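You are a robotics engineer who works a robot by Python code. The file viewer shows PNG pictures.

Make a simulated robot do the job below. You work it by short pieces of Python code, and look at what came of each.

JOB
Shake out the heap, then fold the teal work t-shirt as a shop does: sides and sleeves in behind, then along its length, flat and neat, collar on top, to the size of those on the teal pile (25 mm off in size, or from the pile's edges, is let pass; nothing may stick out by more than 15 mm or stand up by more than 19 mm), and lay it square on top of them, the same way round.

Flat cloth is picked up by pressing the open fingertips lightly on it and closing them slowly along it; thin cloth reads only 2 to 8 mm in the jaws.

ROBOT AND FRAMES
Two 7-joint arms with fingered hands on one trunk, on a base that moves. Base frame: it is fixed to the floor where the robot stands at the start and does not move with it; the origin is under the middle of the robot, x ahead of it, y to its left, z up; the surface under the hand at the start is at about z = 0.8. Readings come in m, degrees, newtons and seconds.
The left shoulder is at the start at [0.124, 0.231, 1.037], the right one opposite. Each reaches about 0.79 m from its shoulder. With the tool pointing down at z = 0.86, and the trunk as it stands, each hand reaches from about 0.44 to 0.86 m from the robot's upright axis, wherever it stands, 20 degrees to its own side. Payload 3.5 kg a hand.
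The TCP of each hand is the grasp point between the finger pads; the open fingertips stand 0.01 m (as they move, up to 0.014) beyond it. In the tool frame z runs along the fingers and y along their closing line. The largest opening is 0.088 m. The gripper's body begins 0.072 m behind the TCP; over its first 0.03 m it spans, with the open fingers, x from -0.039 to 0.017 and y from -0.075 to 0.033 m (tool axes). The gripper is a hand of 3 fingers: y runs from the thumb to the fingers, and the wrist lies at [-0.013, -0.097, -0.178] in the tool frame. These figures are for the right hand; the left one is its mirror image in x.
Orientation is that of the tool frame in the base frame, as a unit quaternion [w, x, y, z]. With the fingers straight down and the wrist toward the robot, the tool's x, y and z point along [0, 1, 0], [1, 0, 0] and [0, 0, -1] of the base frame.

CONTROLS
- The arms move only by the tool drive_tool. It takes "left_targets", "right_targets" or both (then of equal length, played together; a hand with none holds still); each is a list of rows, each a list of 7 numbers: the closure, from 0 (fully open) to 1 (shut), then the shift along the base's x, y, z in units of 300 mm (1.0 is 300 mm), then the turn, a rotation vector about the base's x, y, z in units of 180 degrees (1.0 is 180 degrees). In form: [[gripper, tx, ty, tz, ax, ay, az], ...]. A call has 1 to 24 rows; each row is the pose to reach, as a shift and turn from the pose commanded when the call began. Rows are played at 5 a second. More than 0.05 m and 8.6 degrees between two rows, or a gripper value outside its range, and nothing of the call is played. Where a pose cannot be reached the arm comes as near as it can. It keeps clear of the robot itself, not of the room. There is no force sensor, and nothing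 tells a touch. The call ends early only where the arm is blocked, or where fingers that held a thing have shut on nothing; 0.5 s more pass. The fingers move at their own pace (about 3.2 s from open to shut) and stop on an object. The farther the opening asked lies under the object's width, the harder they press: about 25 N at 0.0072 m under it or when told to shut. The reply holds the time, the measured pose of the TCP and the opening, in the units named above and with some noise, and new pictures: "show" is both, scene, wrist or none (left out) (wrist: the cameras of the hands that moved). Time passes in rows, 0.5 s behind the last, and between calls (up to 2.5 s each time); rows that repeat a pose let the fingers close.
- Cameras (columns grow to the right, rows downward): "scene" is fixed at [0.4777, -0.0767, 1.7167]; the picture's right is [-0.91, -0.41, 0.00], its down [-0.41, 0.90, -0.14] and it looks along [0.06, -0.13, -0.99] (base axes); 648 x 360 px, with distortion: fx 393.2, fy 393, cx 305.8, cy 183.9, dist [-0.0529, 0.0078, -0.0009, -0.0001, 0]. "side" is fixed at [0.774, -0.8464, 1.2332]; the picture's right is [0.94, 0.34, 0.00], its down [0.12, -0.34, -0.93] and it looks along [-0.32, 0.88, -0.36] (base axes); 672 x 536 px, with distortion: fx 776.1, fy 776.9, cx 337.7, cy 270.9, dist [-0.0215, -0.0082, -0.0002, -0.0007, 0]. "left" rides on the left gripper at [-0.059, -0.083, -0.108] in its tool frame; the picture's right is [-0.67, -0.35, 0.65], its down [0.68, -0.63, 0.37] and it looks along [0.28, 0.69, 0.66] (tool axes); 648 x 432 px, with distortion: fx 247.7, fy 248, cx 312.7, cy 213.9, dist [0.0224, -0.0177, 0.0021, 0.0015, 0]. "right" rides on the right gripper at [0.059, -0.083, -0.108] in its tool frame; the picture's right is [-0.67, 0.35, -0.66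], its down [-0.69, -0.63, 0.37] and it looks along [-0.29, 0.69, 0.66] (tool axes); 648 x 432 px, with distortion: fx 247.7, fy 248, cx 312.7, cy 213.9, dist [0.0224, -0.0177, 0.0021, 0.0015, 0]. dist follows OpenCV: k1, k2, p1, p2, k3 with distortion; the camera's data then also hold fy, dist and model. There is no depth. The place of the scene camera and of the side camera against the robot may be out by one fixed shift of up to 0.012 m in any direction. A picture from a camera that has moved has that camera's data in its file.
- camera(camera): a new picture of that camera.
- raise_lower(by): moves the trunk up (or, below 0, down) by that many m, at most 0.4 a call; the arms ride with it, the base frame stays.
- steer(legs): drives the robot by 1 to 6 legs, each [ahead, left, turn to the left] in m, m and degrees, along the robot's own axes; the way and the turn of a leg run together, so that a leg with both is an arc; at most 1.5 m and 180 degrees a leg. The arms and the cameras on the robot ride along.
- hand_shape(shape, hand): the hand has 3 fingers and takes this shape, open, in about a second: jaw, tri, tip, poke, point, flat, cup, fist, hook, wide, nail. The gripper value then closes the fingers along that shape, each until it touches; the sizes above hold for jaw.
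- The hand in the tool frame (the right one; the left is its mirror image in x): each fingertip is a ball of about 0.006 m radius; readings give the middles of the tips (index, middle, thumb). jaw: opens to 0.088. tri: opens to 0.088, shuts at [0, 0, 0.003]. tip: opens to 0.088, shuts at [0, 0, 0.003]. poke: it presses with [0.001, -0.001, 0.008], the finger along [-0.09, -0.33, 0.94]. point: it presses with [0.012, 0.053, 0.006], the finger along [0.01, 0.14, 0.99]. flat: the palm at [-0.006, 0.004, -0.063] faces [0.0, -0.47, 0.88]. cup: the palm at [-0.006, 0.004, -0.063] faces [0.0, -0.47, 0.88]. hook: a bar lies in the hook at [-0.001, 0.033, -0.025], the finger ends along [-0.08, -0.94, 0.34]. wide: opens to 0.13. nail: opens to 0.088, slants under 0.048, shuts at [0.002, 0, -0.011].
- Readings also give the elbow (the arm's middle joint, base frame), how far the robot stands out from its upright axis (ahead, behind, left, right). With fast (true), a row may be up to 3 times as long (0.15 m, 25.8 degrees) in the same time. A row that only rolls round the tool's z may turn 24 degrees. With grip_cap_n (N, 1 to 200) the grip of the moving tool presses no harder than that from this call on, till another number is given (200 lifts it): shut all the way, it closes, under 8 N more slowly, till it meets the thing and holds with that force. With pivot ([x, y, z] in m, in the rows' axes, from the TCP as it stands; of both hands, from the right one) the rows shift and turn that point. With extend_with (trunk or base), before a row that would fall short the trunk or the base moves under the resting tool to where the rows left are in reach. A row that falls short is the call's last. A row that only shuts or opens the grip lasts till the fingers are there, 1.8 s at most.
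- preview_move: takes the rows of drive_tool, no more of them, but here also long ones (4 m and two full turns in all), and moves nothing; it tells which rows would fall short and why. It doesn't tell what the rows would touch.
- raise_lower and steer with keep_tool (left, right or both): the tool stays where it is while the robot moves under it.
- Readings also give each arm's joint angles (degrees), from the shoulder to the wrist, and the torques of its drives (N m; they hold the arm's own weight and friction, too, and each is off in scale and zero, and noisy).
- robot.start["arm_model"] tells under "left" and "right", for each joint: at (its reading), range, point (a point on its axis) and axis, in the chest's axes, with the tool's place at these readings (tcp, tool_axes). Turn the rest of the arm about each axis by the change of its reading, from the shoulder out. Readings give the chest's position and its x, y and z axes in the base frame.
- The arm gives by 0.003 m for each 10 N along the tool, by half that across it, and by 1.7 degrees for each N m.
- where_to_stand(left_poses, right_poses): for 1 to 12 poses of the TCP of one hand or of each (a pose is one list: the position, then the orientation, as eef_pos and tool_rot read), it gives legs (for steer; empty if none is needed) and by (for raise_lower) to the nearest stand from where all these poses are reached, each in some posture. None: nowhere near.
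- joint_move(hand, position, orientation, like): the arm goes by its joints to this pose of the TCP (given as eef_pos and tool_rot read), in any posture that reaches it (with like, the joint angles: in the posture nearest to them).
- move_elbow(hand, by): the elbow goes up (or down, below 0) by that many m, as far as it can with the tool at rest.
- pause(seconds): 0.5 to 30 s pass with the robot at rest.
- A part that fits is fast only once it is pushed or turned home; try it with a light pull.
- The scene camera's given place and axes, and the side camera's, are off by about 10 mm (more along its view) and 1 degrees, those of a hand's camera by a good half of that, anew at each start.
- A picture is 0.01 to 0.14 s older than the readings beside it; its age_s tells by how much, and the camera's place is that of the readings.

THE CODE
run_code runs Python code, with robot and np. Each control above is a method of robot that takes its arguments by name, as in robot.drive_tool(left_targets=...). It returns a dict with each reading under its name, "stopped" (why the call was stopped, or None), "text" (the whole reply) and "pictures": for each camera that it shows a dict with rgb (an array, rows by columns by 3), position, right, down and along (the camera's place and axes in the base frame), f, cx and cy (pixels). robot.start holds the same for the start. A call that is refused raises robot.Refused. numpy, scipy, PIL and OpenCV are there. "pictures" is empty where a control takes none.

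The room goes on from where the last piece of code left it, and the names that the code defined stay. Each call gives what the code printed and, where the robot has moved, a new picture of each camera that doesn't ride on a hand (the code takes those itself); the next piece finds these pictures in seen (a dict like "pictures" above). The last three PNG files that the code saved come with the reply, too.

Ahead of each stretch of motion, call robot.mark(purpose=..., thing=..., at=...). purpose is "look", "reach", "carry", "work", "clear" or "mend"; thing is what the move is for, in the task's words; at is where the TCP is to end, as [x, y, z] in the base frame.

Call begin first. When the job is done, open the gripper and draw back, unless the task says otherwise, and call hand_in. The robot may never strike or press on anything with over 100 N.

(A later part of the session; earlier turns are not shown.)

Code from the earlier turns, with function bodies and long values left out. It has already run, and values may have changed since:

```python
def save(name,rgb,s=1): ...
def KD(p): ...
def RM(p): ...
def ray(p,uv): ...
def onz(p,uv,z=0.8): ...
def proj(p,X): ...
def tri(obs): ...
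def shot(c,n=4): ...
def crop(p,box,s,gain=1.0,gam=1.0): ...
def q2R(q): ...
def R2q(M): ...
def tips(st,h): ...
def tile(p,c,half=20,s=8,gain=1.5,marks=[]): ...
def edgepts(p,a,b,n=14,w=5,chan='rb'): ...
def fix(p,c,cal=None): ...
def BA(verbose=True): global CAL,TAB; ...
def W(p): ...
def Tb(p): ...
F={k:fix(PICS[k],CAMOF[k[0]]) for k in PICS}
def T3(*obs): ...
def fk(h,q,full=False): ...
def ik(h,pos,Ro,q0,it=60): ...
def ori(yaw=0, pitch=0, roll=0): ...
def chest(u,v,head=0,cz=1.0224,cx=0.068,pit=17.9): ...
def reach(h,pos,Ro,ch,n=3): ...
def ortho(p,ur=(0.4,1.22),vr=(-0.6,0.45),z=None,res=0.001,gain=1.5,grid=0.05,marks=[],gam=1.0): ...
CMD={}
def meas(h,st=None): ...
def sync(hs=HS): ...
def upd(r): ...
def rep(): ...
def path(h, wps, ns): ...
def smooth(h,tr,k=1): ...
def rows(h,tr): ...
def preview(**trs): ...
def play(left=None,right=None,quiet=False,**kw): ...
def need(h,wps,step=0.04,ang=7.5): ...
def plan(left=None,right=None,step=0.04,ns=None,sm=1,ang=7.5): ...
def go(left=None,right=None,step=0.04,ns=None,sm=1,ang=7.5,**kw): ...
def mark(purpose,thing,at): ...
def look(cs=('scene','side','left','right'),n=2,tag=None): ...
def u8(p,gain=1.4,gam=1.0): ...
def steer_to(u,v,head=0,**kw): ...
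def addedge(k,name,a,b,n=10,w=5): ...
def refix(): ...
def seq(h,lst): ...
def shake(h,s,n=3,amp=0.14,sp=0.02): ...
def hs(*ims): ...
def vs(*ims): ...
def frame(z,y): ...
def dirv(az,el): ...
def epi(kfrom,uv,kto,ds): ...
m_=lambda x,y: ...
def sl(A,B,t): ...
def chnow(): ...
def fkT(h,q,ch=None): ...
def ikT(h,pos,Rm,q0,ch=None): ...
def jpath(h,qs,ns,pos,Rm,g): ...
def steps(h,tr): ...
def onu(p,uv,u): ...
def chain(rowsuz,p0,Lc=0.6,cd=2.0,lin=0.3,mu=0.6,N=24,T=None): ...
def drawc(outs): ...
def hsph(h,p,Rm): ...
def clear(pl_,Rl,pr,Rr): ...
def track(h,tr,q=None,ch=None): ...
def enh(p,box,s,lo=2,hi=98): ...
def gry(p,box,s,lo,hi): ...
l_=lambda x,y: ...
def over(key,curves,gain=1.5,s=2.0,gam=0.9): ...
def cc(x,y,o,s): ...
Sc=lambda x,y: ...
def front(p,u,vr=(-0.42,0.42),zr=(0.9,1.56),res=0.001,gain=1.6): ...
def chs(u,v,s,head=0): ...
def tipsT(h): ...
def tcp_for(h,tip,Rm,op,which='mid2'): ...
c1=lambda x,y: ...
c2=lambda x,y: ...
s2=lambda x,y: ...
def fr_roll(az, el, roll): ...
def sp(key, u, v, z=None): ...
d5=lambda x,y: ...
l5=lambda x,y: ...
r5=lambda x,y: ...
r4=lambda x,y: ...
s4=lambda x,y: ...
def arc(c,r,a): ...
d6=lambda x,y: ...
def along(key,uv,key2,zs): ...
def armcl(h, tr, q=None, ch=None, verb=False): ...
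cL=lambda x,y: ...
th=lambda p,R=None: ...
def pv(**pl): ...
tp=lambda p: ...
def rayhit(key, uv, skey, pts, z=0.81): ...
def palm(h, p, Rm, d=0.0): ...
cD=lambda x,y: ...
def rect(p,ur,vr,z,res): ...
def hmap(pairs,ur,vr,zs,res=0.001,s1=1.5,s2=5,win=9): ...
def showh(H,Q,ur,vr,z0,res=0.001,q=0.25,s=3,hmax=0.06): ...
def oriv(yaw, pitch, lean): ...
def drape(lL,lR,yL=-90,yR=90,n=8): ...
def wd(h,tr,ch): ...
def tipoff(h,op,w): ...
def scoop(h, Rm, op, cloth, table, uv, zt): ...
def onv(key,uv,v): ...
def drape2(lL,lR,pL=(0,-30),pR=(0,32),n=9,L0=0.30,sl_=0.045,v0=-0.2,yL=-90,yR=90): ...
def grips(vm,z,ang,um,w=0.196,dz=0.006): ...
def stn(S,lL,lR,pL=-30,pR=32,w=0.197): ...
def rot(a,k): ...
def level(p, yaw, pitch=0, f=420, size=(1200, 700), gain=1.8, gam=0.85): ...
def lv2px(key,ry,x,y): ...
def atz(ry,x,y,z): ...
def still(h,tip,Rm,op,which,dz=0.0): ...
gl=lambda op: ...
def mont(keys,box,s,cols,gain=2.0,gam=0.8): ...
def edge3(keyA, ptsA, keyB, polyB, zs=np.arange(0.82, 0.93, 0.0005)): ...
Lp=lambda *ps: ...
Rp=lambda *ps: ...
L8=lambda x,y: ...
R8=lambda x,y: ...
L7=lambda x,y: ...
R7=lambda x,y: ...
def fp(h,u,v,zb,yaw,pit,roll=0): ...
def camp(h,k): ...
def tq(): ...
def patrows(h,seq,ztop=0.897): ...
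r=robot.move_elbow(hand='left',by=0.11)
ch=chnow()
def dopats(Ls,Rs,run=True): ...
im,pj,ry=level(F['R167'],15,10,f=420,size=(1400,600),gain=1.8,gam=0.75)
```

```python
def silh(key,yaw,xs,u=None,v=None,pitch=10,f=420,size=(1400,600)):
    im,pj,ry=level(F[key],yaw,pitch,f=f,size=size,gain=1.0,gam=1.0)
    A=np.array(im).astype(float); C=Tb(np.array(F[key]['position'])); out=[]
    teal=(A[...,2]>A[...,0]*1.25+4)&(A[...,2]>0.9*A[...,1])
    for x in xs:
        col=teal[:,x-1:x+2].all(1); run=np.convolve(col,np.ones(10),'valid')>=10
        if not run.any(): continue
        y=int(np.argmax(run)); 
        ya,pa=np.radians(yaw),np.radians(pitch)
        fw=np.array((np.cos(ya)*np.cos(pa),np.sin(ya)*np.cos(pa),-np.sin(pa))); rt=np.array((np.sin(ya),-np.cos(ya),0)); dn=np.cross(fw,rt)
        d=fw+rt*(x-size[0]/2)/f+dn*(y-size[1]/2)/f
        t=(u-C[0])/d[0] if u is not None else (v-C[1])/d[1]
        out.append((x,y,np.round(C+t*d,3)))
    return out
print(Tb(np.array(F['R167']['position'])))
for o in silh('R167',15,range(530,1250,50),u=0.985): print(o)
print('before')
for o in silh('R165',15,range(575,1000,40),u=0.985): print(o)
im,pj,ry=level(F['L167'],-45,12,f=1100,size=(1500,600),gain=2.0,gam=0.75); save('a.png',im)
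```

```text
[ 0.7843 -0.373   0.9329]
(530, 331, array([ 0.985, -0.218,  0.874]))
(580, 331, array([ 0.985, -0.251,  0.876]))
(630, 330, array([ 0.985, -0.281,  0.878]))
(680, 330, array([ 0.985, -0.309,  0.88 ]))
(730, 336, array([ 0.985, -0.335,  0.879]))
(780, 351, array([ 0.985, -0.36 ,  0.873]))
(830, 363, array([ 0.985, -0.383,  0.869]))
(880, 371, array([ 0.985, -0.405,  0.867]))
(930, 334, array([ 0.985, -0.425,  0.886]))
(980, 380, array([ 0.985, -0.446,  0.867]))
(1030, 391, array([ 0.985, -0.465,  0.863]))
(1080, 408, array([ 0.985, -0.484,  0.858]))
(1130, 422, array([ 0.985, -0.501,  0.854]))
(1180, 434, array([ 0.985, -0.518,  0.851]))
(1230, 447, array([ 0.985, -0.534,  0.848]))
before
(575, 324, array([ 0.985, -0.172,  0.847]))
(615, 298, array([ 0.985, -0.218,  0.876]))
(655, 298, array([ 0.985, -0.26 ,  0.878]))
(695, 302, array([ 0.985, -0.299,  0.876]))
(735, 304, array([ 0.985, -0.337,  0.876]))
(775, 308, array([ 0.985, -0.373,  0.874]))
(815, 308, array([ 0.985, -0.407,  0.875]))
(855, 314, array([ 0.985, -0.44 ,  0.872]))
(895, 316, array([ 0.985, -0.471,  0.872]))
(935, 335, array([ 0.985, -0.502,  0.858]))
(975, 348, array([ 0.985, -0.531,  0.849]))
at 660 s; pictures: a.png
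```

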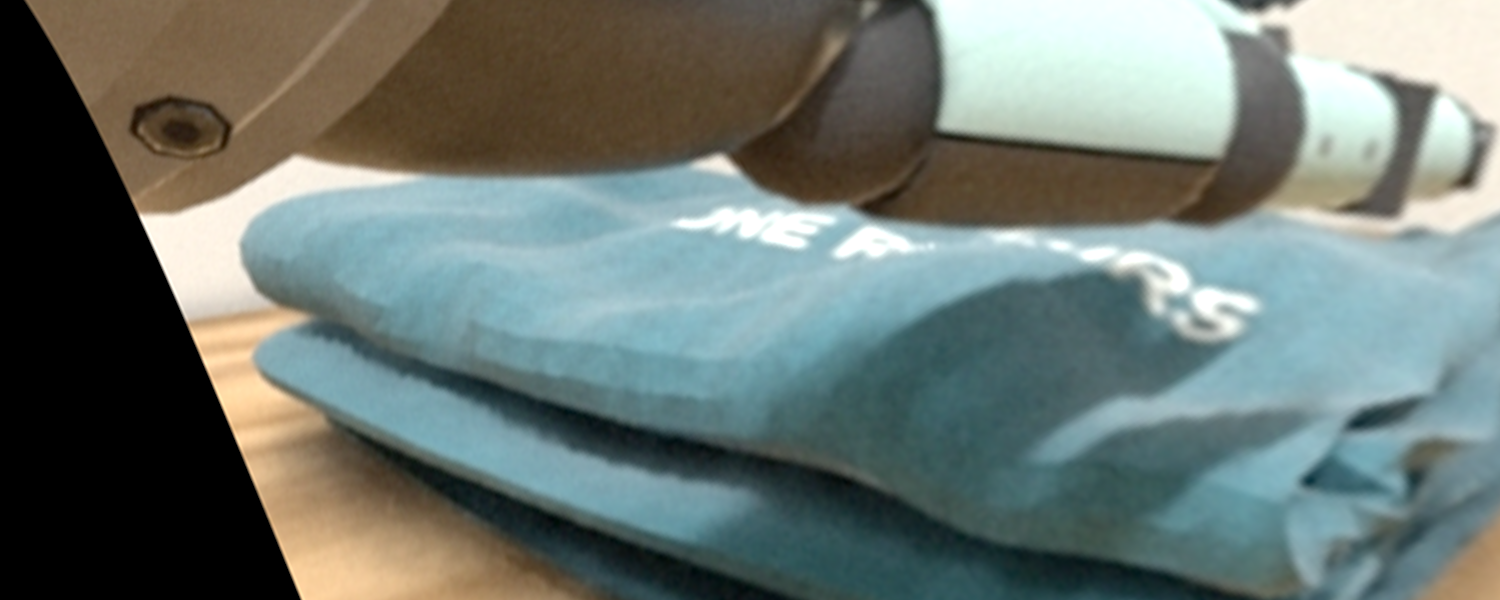

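```python
def patrows(h,seq,ztop=0.897):
    K=[];ns=[]
    for q in seq:
        u,v,zb,yaw,pit=q[:5]; du=q[5] if len(q)>5 else 0
        K+=[fp(h,u+du,v,ztop,yaw,pit),fp(h,u,v,zb,yaw,pit),fp(h,u,v,zb,yaw,pit),fp(h,u,v,0.885,yaw,pit)]
        ns+=[2,3,1,2]
    return K,ns
pl=dopats([(0.988,-0.225,0.848,-70,22,0.008),(0.991,-0.285,0.849,-72,23,0.008),(0.994,-0.345,0.849,-72,22,0.008)],
          [(0.765,-0.385,0.846,24,22),(0.80,-0.315,0.846,24,23),(0.825,-0.255,0.844,24,23)],run=False)
print(np.round(max(wd('left',pl['left'],chnow())),3))
for i,(a,b) in enumerate(zip(pl['left'],pl['right'])):
    if i<9: print(i,np.round(a[0],3),np.round(b[0],3),round(clear(a[0],a[1],b[0],b[1]),3))
```

```text
28 every row is in reach {'left': np.float64(0.138), 'right': np.float64(0.132)} {'left': np.float64(0.876), 'right': np.float64(0.871)}
clear 0.08320548874425358
0.586
0 [ 0.777 -0.186  0.847] [ 0.861 -0.398  0.855] 0.126
1 [ 0.814 -0.18   0.849] [ 0.828 -0.4    0.855] 0.169
2 [ 0.851 -0.174  0.852] [ 0.794 -0.402  0.856] 0.181
3 [ 0.888 -0.168  0.854] [ 0.76  -0.404  0.857] 0.213
4 [ 0.925 -0.163  0.856] [ 0.726 -0.406  0.857] 0.26
5 [ 0.962 -0.157  0.859] [ 0.692 -0.408  0.858] 0.316
6 [ 0.959 -0.157  0.842] [ 0.692 -0.408  0.841] 0.314
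7 [ 0.956 -0.157  0.826] [ 0.692 -0.408  0.824] 0.312
8 [ 0.954 -0.157  0.81 ] [ 0.692 -0.408  0.807] 0.31
at 660 s; pictures: scene, side
```

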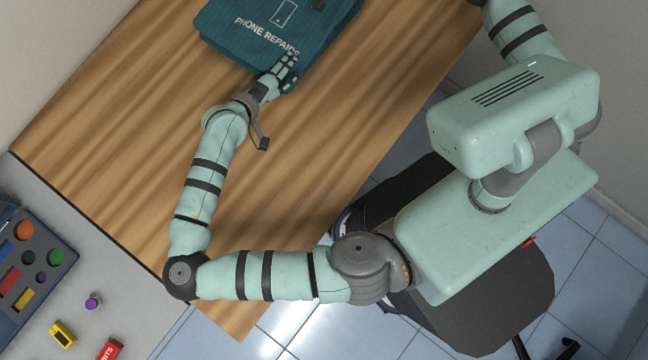

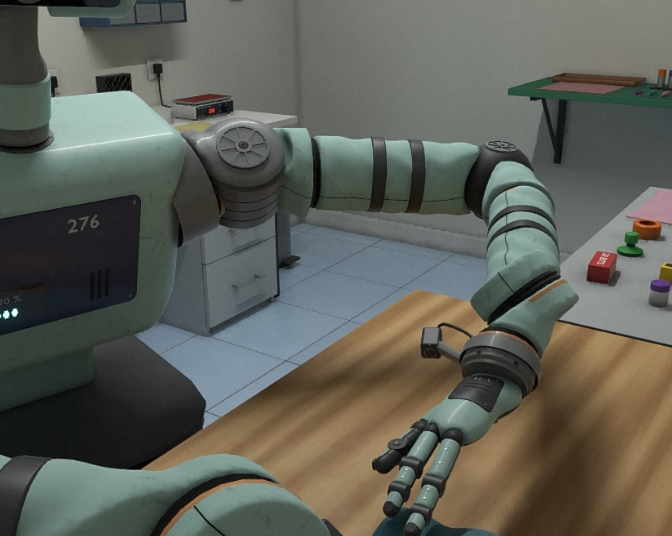

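```python
pl=dopats([(0.988,-0.225,0.848,-68,22,0.008),(0.991,-0.285,0.849,-68,23,0.008),(0.994,-0.345,0.849,-67,20,0.008)],
          [(0.765,-0.385,0.846,24,22),(0.80,-0.315,0.846,24,23),(0.825,-0.255,0.844,24,23)])
look(tag='168')
im,pj,ry=level(F['L168'],-65,10,f=520,size=(1400,600),gain=2.0,gam=0.75); save('a.png',im)
im,pj,ry=level(F['R168'],15,10,f=420,size=(1400,600),gain=1.8,gam=0.75); save('b.png',im)
save('c.png',hs(ortho(F['S167'],(0.66,1.06),(-0.52,-0.14),z=0.862,res=0.0006,gain=1.6,grid=0.02,gam=0.8),ortho(F['S168'],(0.66,1.06),(-0.52,-0.14),z=0.862,res=0.0006,gain=1.6,grid=0.02,gam=0.8)))
```

```text
28 every row is in reach {'left': np.float64(0.138), 'right': np.float64(0.132)} {'left': np.float64(0.876), 'right': np.float64(0.871)}
clear 0.06514989928283413
t 667.2 stopped None base [ 0.1826 -0.1646] -17.1 chest [ 0.2455 -0.1869  1.0288] 17.5 [-0.117, 0.337]
left [ 0.9557 -0.2797  0.849 ] err mm [ 0.3 -2.5 -0.5] deg 0.3 open 0.0805 q [91.6, 43.6, -64.1, 49.2, 129.4, -46.2, -31.3] elb [0.67 0.03 1.  ]
right [ 0.7533 -0.2783  0.844 ] err mm [ 0.3 -1.1 -0.6] deg 0.3 open 0.0 q [90.5, 43.2, -72.3, 109.0, 44.8, -58.5, 80.2] elb [ 0.47 -0.61  0.99]
at 667 s; pictures: scene, side, a.png, b.png, c.png
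```

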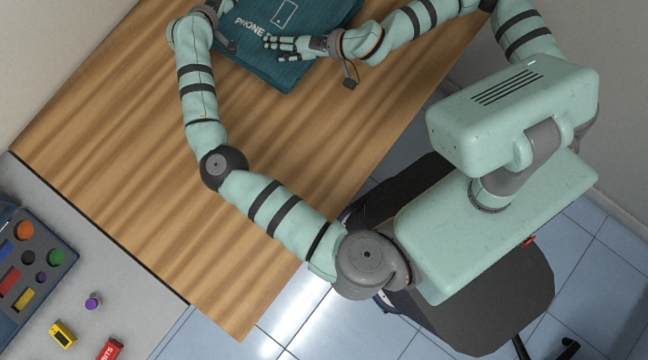

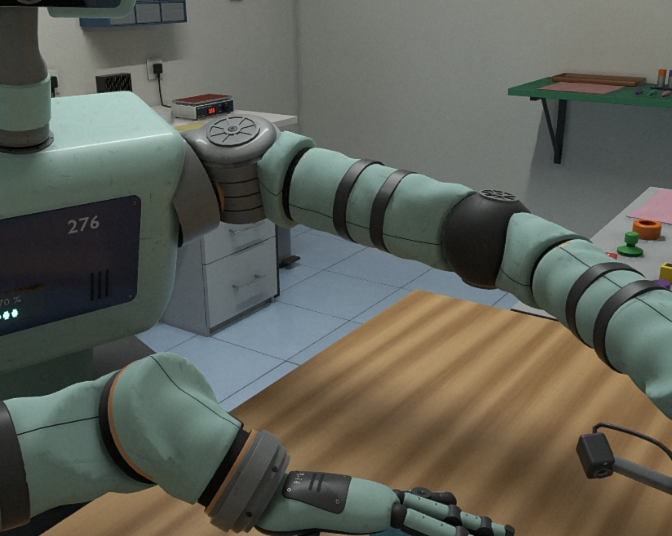

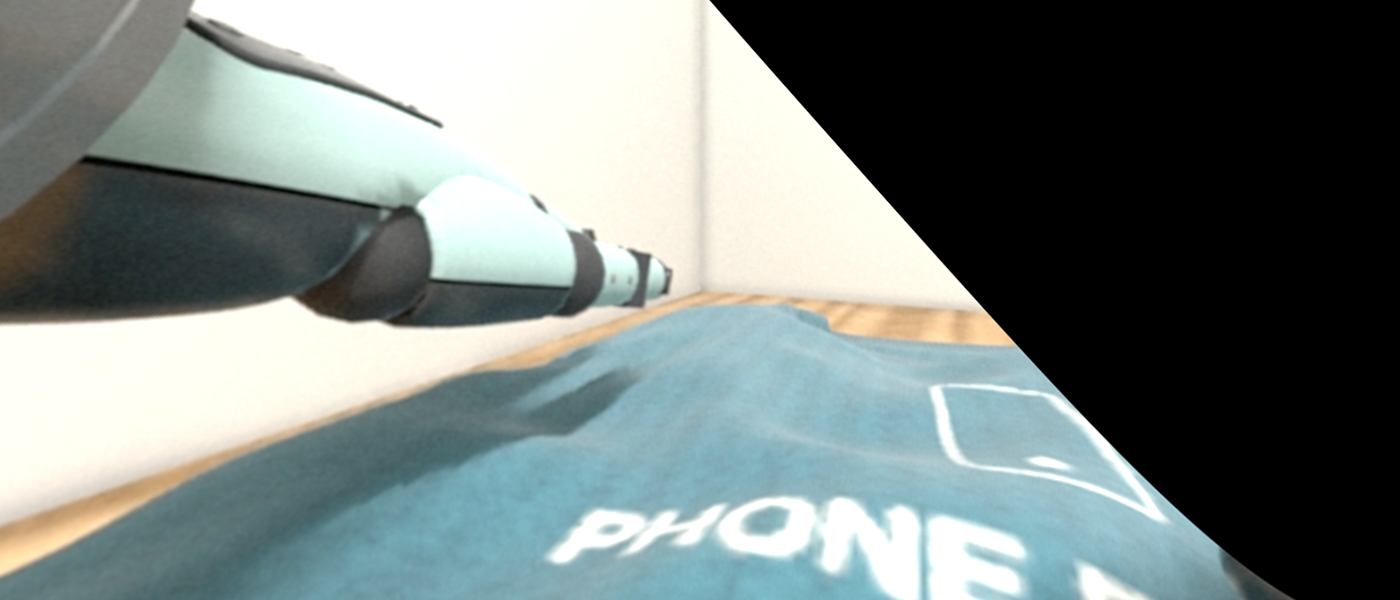

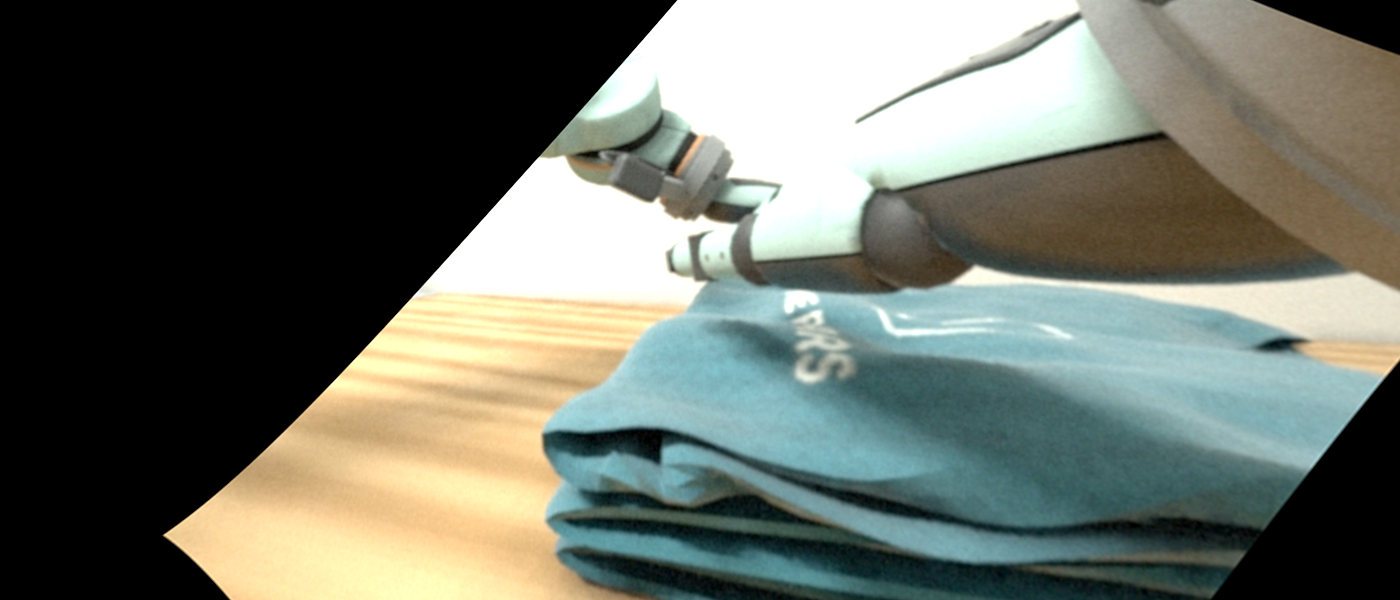

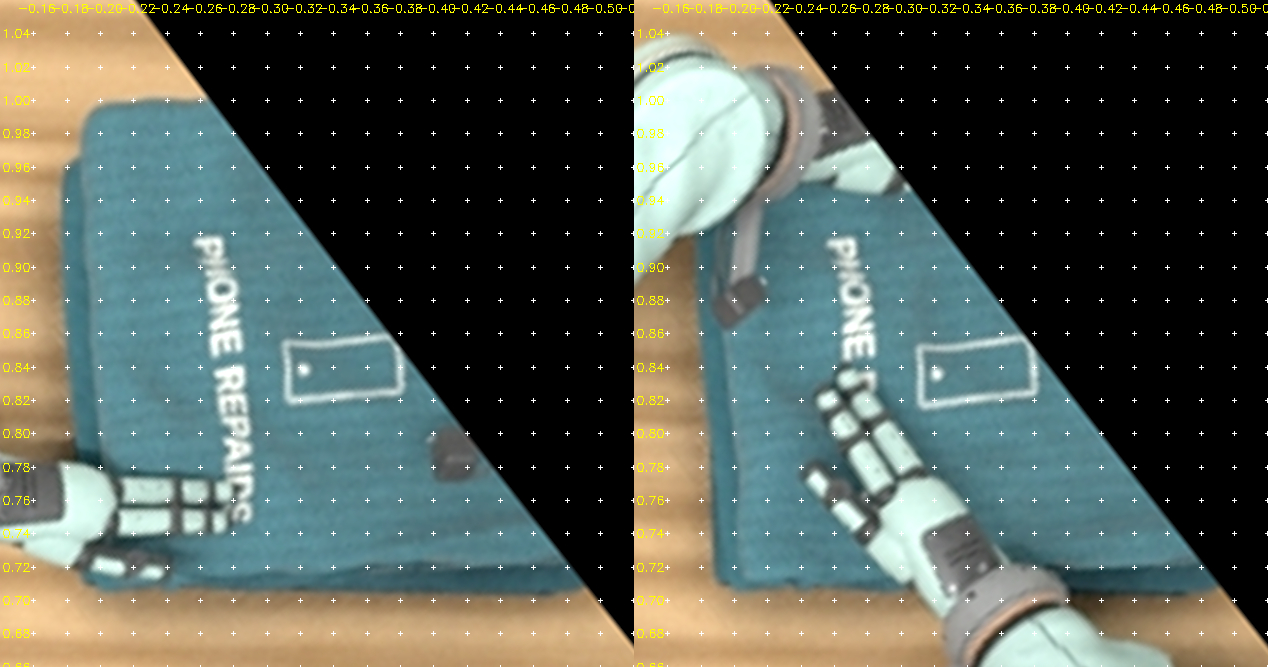

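```python
RLa=oriv(-60,12,10); RRa=ori(15,5,0)
mL=(np.array((0.93,-0.24,0.975)),oriv(-64,12,8),0.0); mR=(np.array((0.73,-0.29,0.985)),ori(15,6,0),0.0)
pL=np.array((0.86,-0.13,1.0)); pR=np.array((0.70,-0.43,1.02))
mark('look','teal t-shirt: heights and outline',pR)
pl=plan(left=[mL],right=[mR],ns=[5]); s=pv(**pl); print(s[:200])
if 'every row' in s:
    play(**pl,quiet=True); look(tag='169',n=4)
    pl=plan(left=[(pL,RLa,0.0)],right=[(pR,RRa,0.0)],ns=[5]); play(**pl); look(tag='170',n=4)
    save('a.png',hs(crop(F['L169'],(0,0,648,432),1.3,1.7,0.8),crop(F['R169'],(0,0,648,432),1.3,1.5,0.8)))
    save('b.png',hs(crop(F['L170'],(0,0,648,432),1.3,1.7,0.8),crop(F['R170'],(0,0,648,432),1.3,1.5,0.8)))
    save('c.png',hs(ortho(F['R163'],(0.66,1.06),(-0.62,-0.14),z=0.86,res=0.0006,gain=1.6,grid=0.02,gam=0.8),ortho(F['R170'],(0.66,1.06),(-0.62,-0.14),z=0.86,res=0.0006,gain=1.6,grid=0.02,gam=0.8)))
```

```text
every row is in reach
t 670.4 stopped None base [ 0.1826 -0.1646] -17.1 chest [ 0.2447 -0.1866  1.0297] 17.4 [-0.117, 0.337]
left [ 0.8604 -0.1321  0.9995] err mm [ 0.4 -2.1 -0.5] deg 0.3 open 0.0805 q [109.6, 84.2, -77.2, 99.2, 112.9, -52.9, 11.6] elb [0.6  0.2  1.12]
right [ 0.7006 -0.4311  1.0196] err mm [ 0.6 -1.1 -0.4] deg 0.3 open 0.0 q [111.7, 69.1, -65.1, 108.1, 107.8, -79.2, 60.6] elb [ 0.39 -0.67  1.13]
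at 670 s; pictures: scene, side, a.png, b.png, c.png
```

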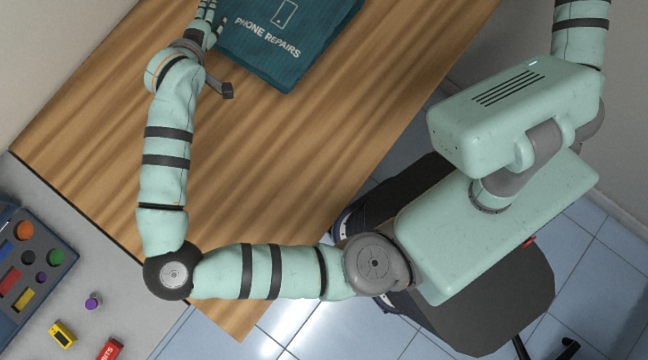

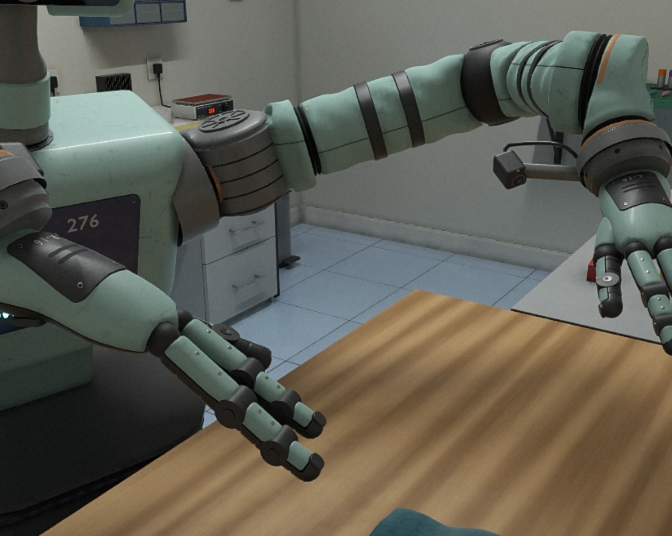

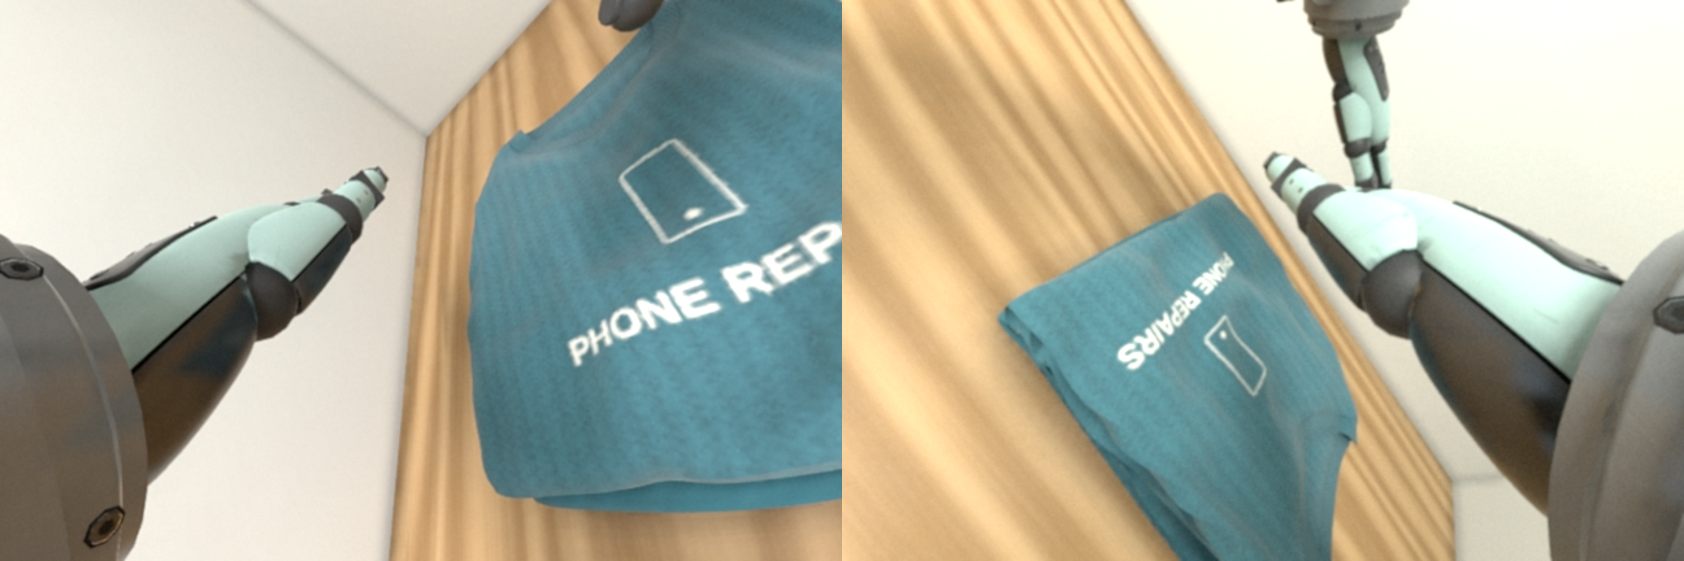

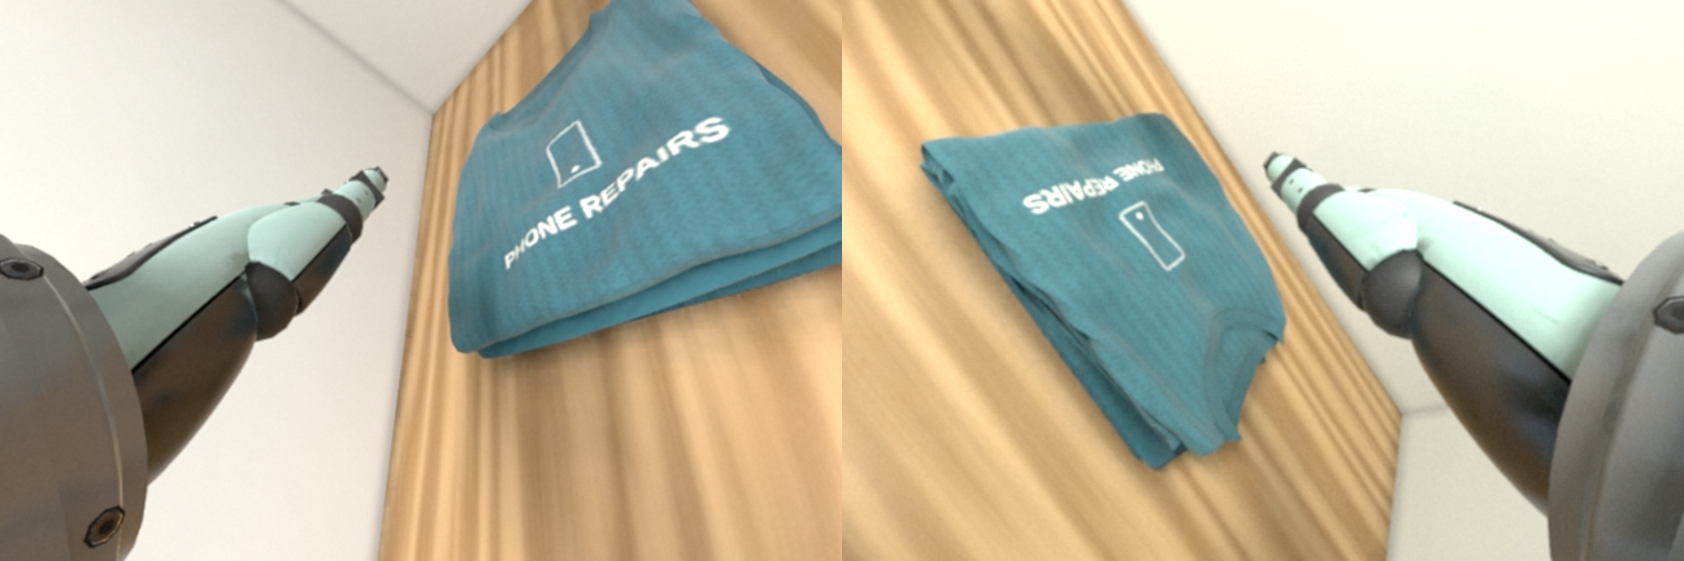

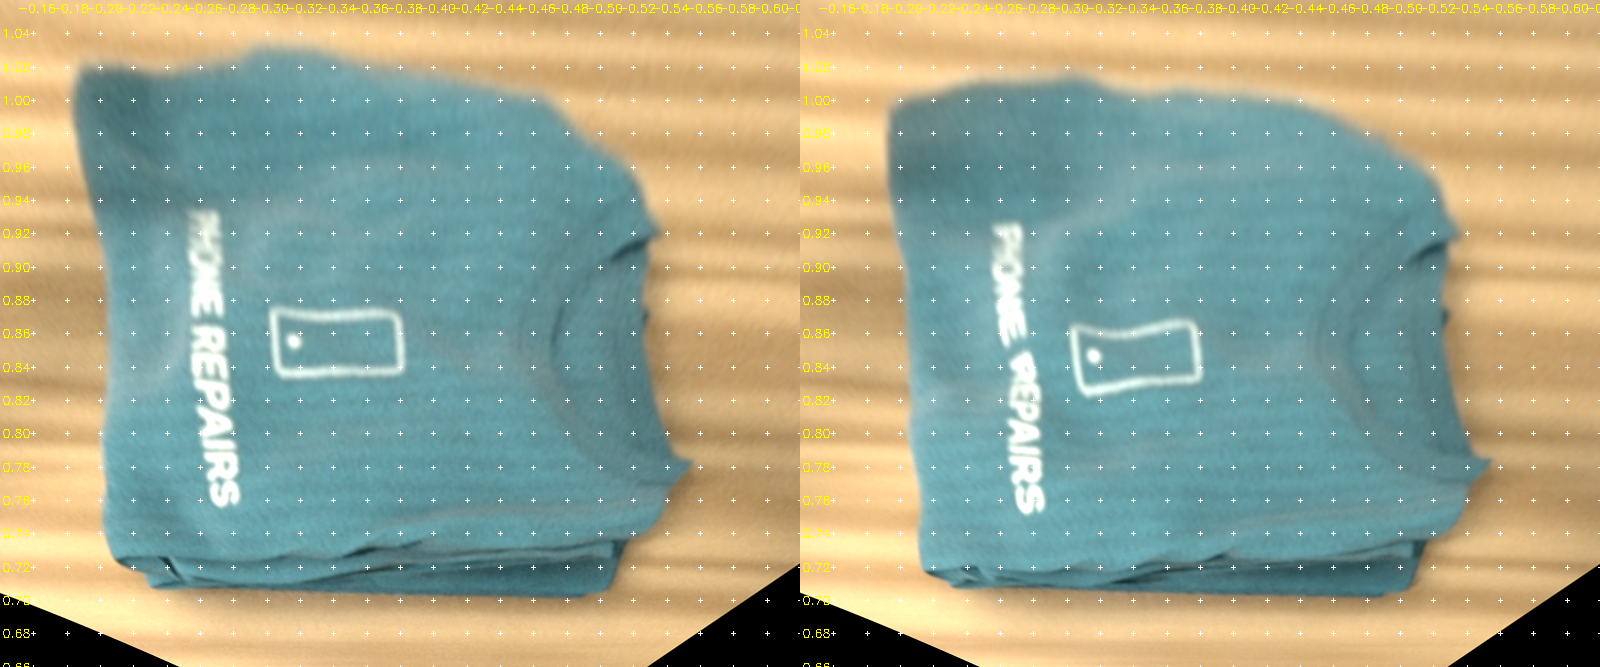

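```python
import cv2
from scipy import ndimage as ndi
def orthog(p,ur,vr,z,res):
    U=np.arange(ur[1],ur[0],-res); V=np.arange(vr[1],vr[0],-res)
    UU,VV=np.meshgrid(U,V,indexing='ij')
    P=np.stack([UU,VV,np.full_like(UU,z)],-1).reshape(-1,3)
    M=np.array([W(np.eye(3)[i])-W(np.zeros(3)) for i in range(3)])
    Xb=P@M+W(np.zeros(3))
    uv=np.asarray(proj(p,Xb)).reshape(len(U),len(V),2).astype(np.float32)
    g=np.asarray(p['rgb'],np.float32); gi=np.log(g[...,1]+g[...,2]+10)
    im=cv2.remap(gi,uv[...,0],uv[...,1],cv2.INTER_CUBIC)
    ok=(uv[...,0]>2)&(uv[...,0]<g.shape[1]-3)&(uv[...,1]>2)&(uv[...,1]<g.shape[0]-3)
    return im,ok
def costvol(keys,pairs,ur,vr,zs,res=0.001,s1=1.3,s2=4.5,win=7):
    C=[]
    for z in zs:
        I={}
        for k in keys:
            im,ok=orthog(F[k],ur,vr,z,res)
            d=cv2.GaussianBlur(im,(0,0),s1)-cv2.GaussianBlur(im,(0,0),s2)
            d=d/np.sqrt(cv2.GaussianBlur(d*d,(0,0),4)+1e-6)
            I[k]=(d,ok)
        c=0
        for a,b in pairs:
            c=c+cv2.GaussianBlur((I[a][0]*I[b][0]*(I[a][1]&I[b][1])).astype(np.float32),(0,0),win*0.6)
        C.append(c/len(pairs))
    return np.stack(C,-1)
def sgm(C,lam=0.03):
    D=-C; n=D.shape[-1]; idx=np.arange(n); Pn=(lam*np.abs(idx[:,None]-idx[None,:])**1.5).astype(np.float32)
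    S=np.zeros_like(D)
    for ax in (0,1):
        for rev in (False,True):
            X=np.moveaxis(D,ax,0); X=X[::-1] if rev else X
            A=np.zeros_like(X); A[0]=X[0]
            for i in range(1,len(X)):
                m=(A[i-1][:,None,:]+Pn[None]).min(-1); A[i]=X[i]+0.93*(m-m.min(-1,keepdims=True))
            A=A[::-1] if rev else A
            S+=np.moveaxis(A,0,ax)
    return S.argmin(-1)
ur,vr=(0.70,1.02),(-0.57,-0.17); zs=np.arange(0.835,0.892,0.001)
def hm(keys,pairs,name,lam=0.06):
    C=costvol(keys,pairs,ur,vr,zs)
    Cs=C[::3,::3]; ii=sgm(Cs,lam); H=zs[ii]; Q=np.take_along_axis(Cs,ii[...,None],-1)[...,0]
    H=cv2.resize(H.astype(np.float32),(C.shape[1],C.shape[0]),interpolation=cv2.INTER_LINEAR); Q=cv2.resize(Q.astype(np.float32),(C.shape[1],C.shape[0]))
    save(name,showh(H,Q,ur,vr,0.838,hmax=0.05,s=2,q=0.12)); return H,Q
H1,Q1=hm(['L169','L170'],[('L169','L170')],'a.png')
H2,Q2=hm(['R169','R170'],[('R169','R170')],'b.png')
H3,Q3=hm(['R169','R170','L169','L170'],[('R169','R170'),('L169','L170'),('L169','R170'),('L170','R170'),('L169','R169')],'c.png',0.04)
```

```text
at 670 s; pictures: a.png, b.png, c.png
```

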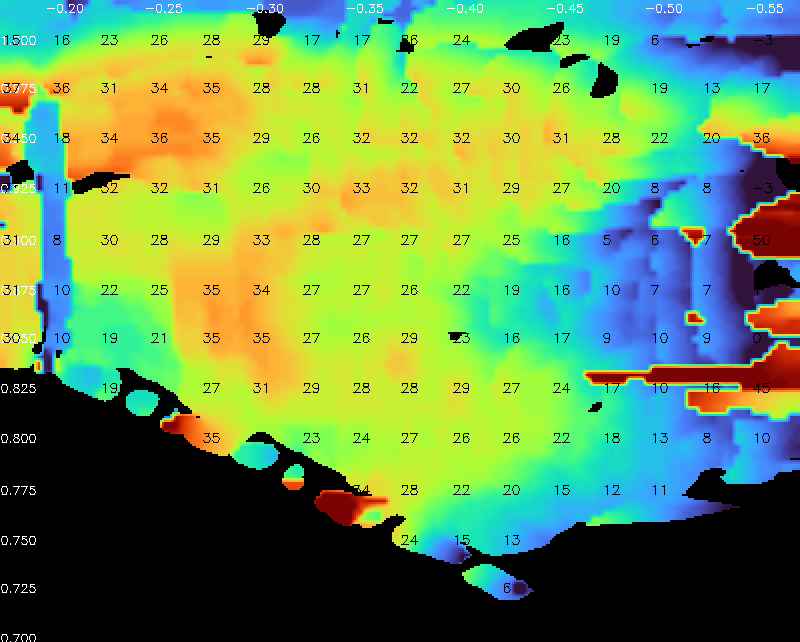

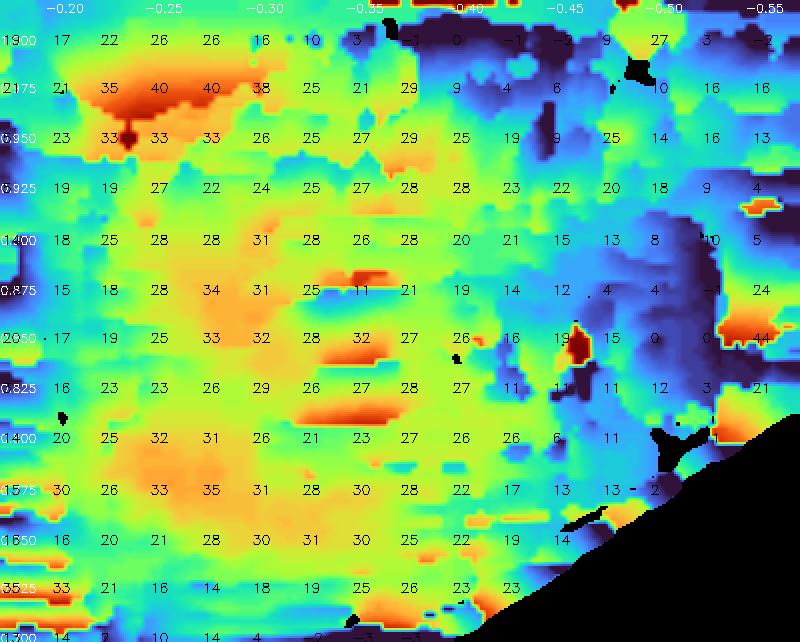

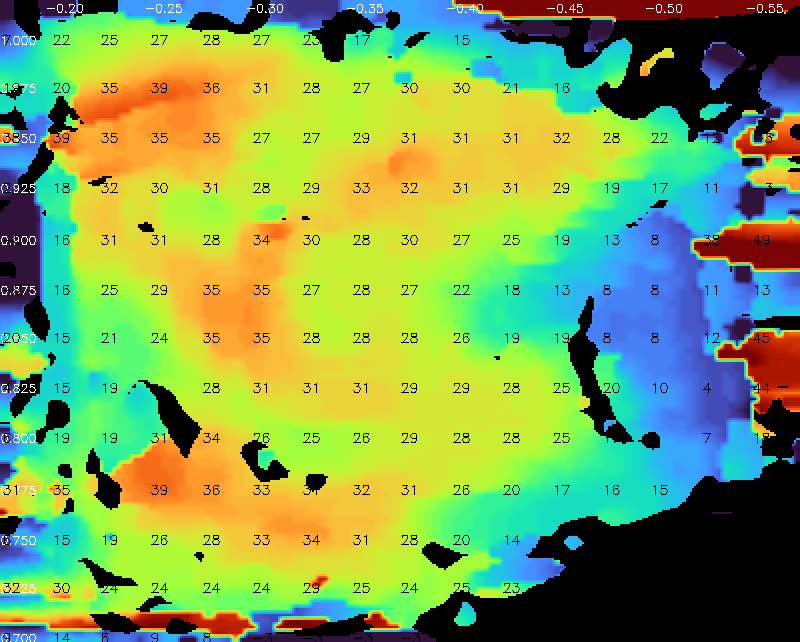

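```python
def press(Lq,Rq,hold=7,ntr=None):
    kw={};n0=2
    for h,q in (('left',Lq),('right',Rq)):
        if q:
            K,_=patrows(h,[q]); kw[h]=K; prev=CMD[h]
            d=np.linalg.norm(K[0][0]-prev[0]); a=np.degrees(np.arccos(np.clip((np.trace(K[0][1].T@prev[1])-1)/2,-1,1)))
            n0=max(n0,int(np.ceil(d/0.04)),int(np.ceil(a/7)))
    pl=plan(ns=[n0,3,hold,2],sm=0,**kw); ch=chnow(); s=pv(**pl)
    print(s[:150],{h:armcl(h,pl[h],ch=ch) for h in pl},{h:np.round(camp(h,kw[h][1]),3) for h in pl}, min(clear(a[0],a[1],b[0],b[1]) for a,b in zip(pl['left'],pl['right'])) if Lq and Rq else '')
    if 'every row' in s: play(**pl,quiet=True)
mark('work','teal t-shirt: pat it flat',fp('left',0.977,-0.275,0.845,-70,26)[0])
press((0.977,-0.275,0.845,-70,26),(0.878,-0.283,0.846,20,23))
press((0.945,-0.245,0.843,-70,26),(0.795,-0.248,0.843,24,26))
press((0.94,-0.385,0.848,-70,16),(0.785,-0.315,0.844,24,26))
rep()
```

```text
every row is in reach {'left': np.float64(0.122), 'right': np.float64(0.134)} {'left': array([ 0.847, -0.115,  0.862]), 'right': array([ 0.673, -0.285,  0.873])} 0.11688521536057701
every row is in reach {'left': np.float64(0.12), 'right': np.float64(0.119)} {'left': array([ 0.815, -0.085,  0.86 ]), 'right': array([ 0.59 , -0.265,  0.859])} 0.13128557039560948
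every row is in reach {'left': np.float64(0.165), 'right': np.float64(0.12)} {'left': array([ 0.811, -0.23 ,  0.899]), 'right': array([ 0.58 , -0.332,  0.86 ])} 0.08616405823979971
t 682.1 stopped None base [ 0.1826 -0.1646] -17.1 chest [ 0.245  -0.1873  1.0289] 17.5 [-0.117, 0.337]
left [ 0.9038 -0.3151  0.8545] err mm [-0.4 -2.4 -0.5] deg 0.3 open 0.0805 q [97.0, 46.5, -74.8, 62.6, 124.2, -41.4, -18.2] elb [0.67 0.04 1.02]
right [ 0.7152 -0.3377  0.8399] err mm [-0.1 -1.6 -0.8] deg 0.1 open 0.0 q [79.3, 55.0, -65.6, 120.5, 39.8, -55.1, 76.6] elb [ 0.42 -0.66  0.97]
at 682 s; pictures: scene, side
```

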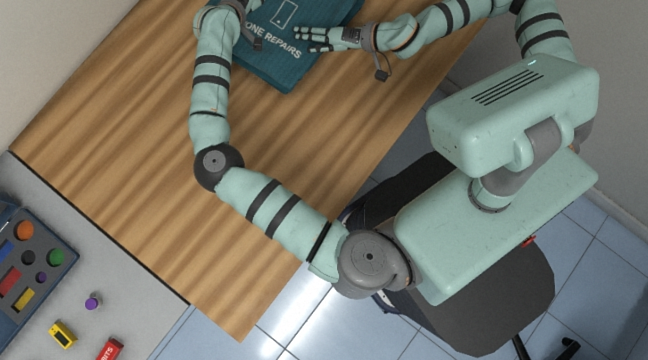

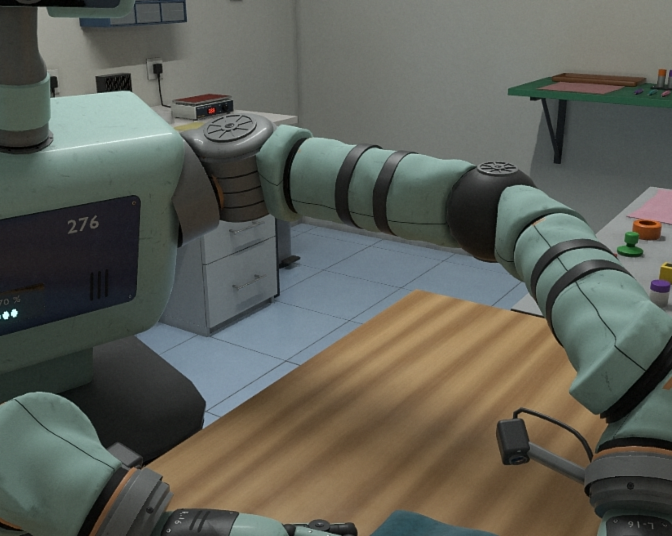

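```python
look(cs=('left','right'),tag='171',n=3)
mL=(np.array((0.915,-0.25,0.975)),oriv(-66,12,8),0.0); mR=(np.array((0.71,-0.33,0.975)),ori(15,8,0),0.0)
pL=np.array((0.86,-0.11,1.0)); pR=np.array((0.68,-0.46,1.03))
mark('clear','teal t-shirt',pR)
pl=plan(left=[mL],right=[mR],ns=[5]); s=pv(**pl); print(s[:200])
if 'every row' in s:
    play(**pl,quiet=True); look(tag='172',n=4)
    pl=plan(left=[(pL,RLa,0.0)],right=[(pR,RRa,0.0)],ns=[5]); play(**pl); look(tag='173',n=4)
    H3,Q3=hm(['R172','R173','L172','L173'],[('R172','R173'),('L172','L173'),('L172','R173'),('L173','R173'),('L172','R172')],'a.png',0.04)
    save('b.png',hs(ortho(F['S173'],(0.66,1.06),(-0.62,-0.14),z=0.86,res=0.0006,gain=1.6,grid=0.02,gam=0.8),ortho(F['R173'],(0.66,1.06),(-0.62,-0.14),z=0.86,res=0.0006,gain=1.6,grid=0.02,gam=0.8)))
    im,pj,ry=level(F['R171'],5,10,f=420,size=(1400,600),gain=1.8,gam=0.75); save('c.png',im)
```

```text
every row is in reach
t 685.2 stopped None base [ 0.1826 -0.1646] -17.1 chest [ 0.2453 -0.187   1.0281] 17.5 [-0.117, 0.337]
left [ 0.8603 -0.1122  0.9996] err mm [ 0.3 -2.2 -0.4] deg 0.2 open 0.0805 q [116.3, 87.6, -86.3, 99.9, 116.9, -49.8, 6.7] elb [0.58 0.21 1.14]
right [ 0.6813 -0.4612  1.029 ] err mm [ 1.3 -1.2 -1. ] deg 0.4 open 0.0 q [108.4, 74.9, -59.9, 110.4, 111.6, -80.9, 56.9] elb [ 0.37 -0.69  1.12]
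at 685 s; pictures: scene, side, a.png, b.png, c.png
```

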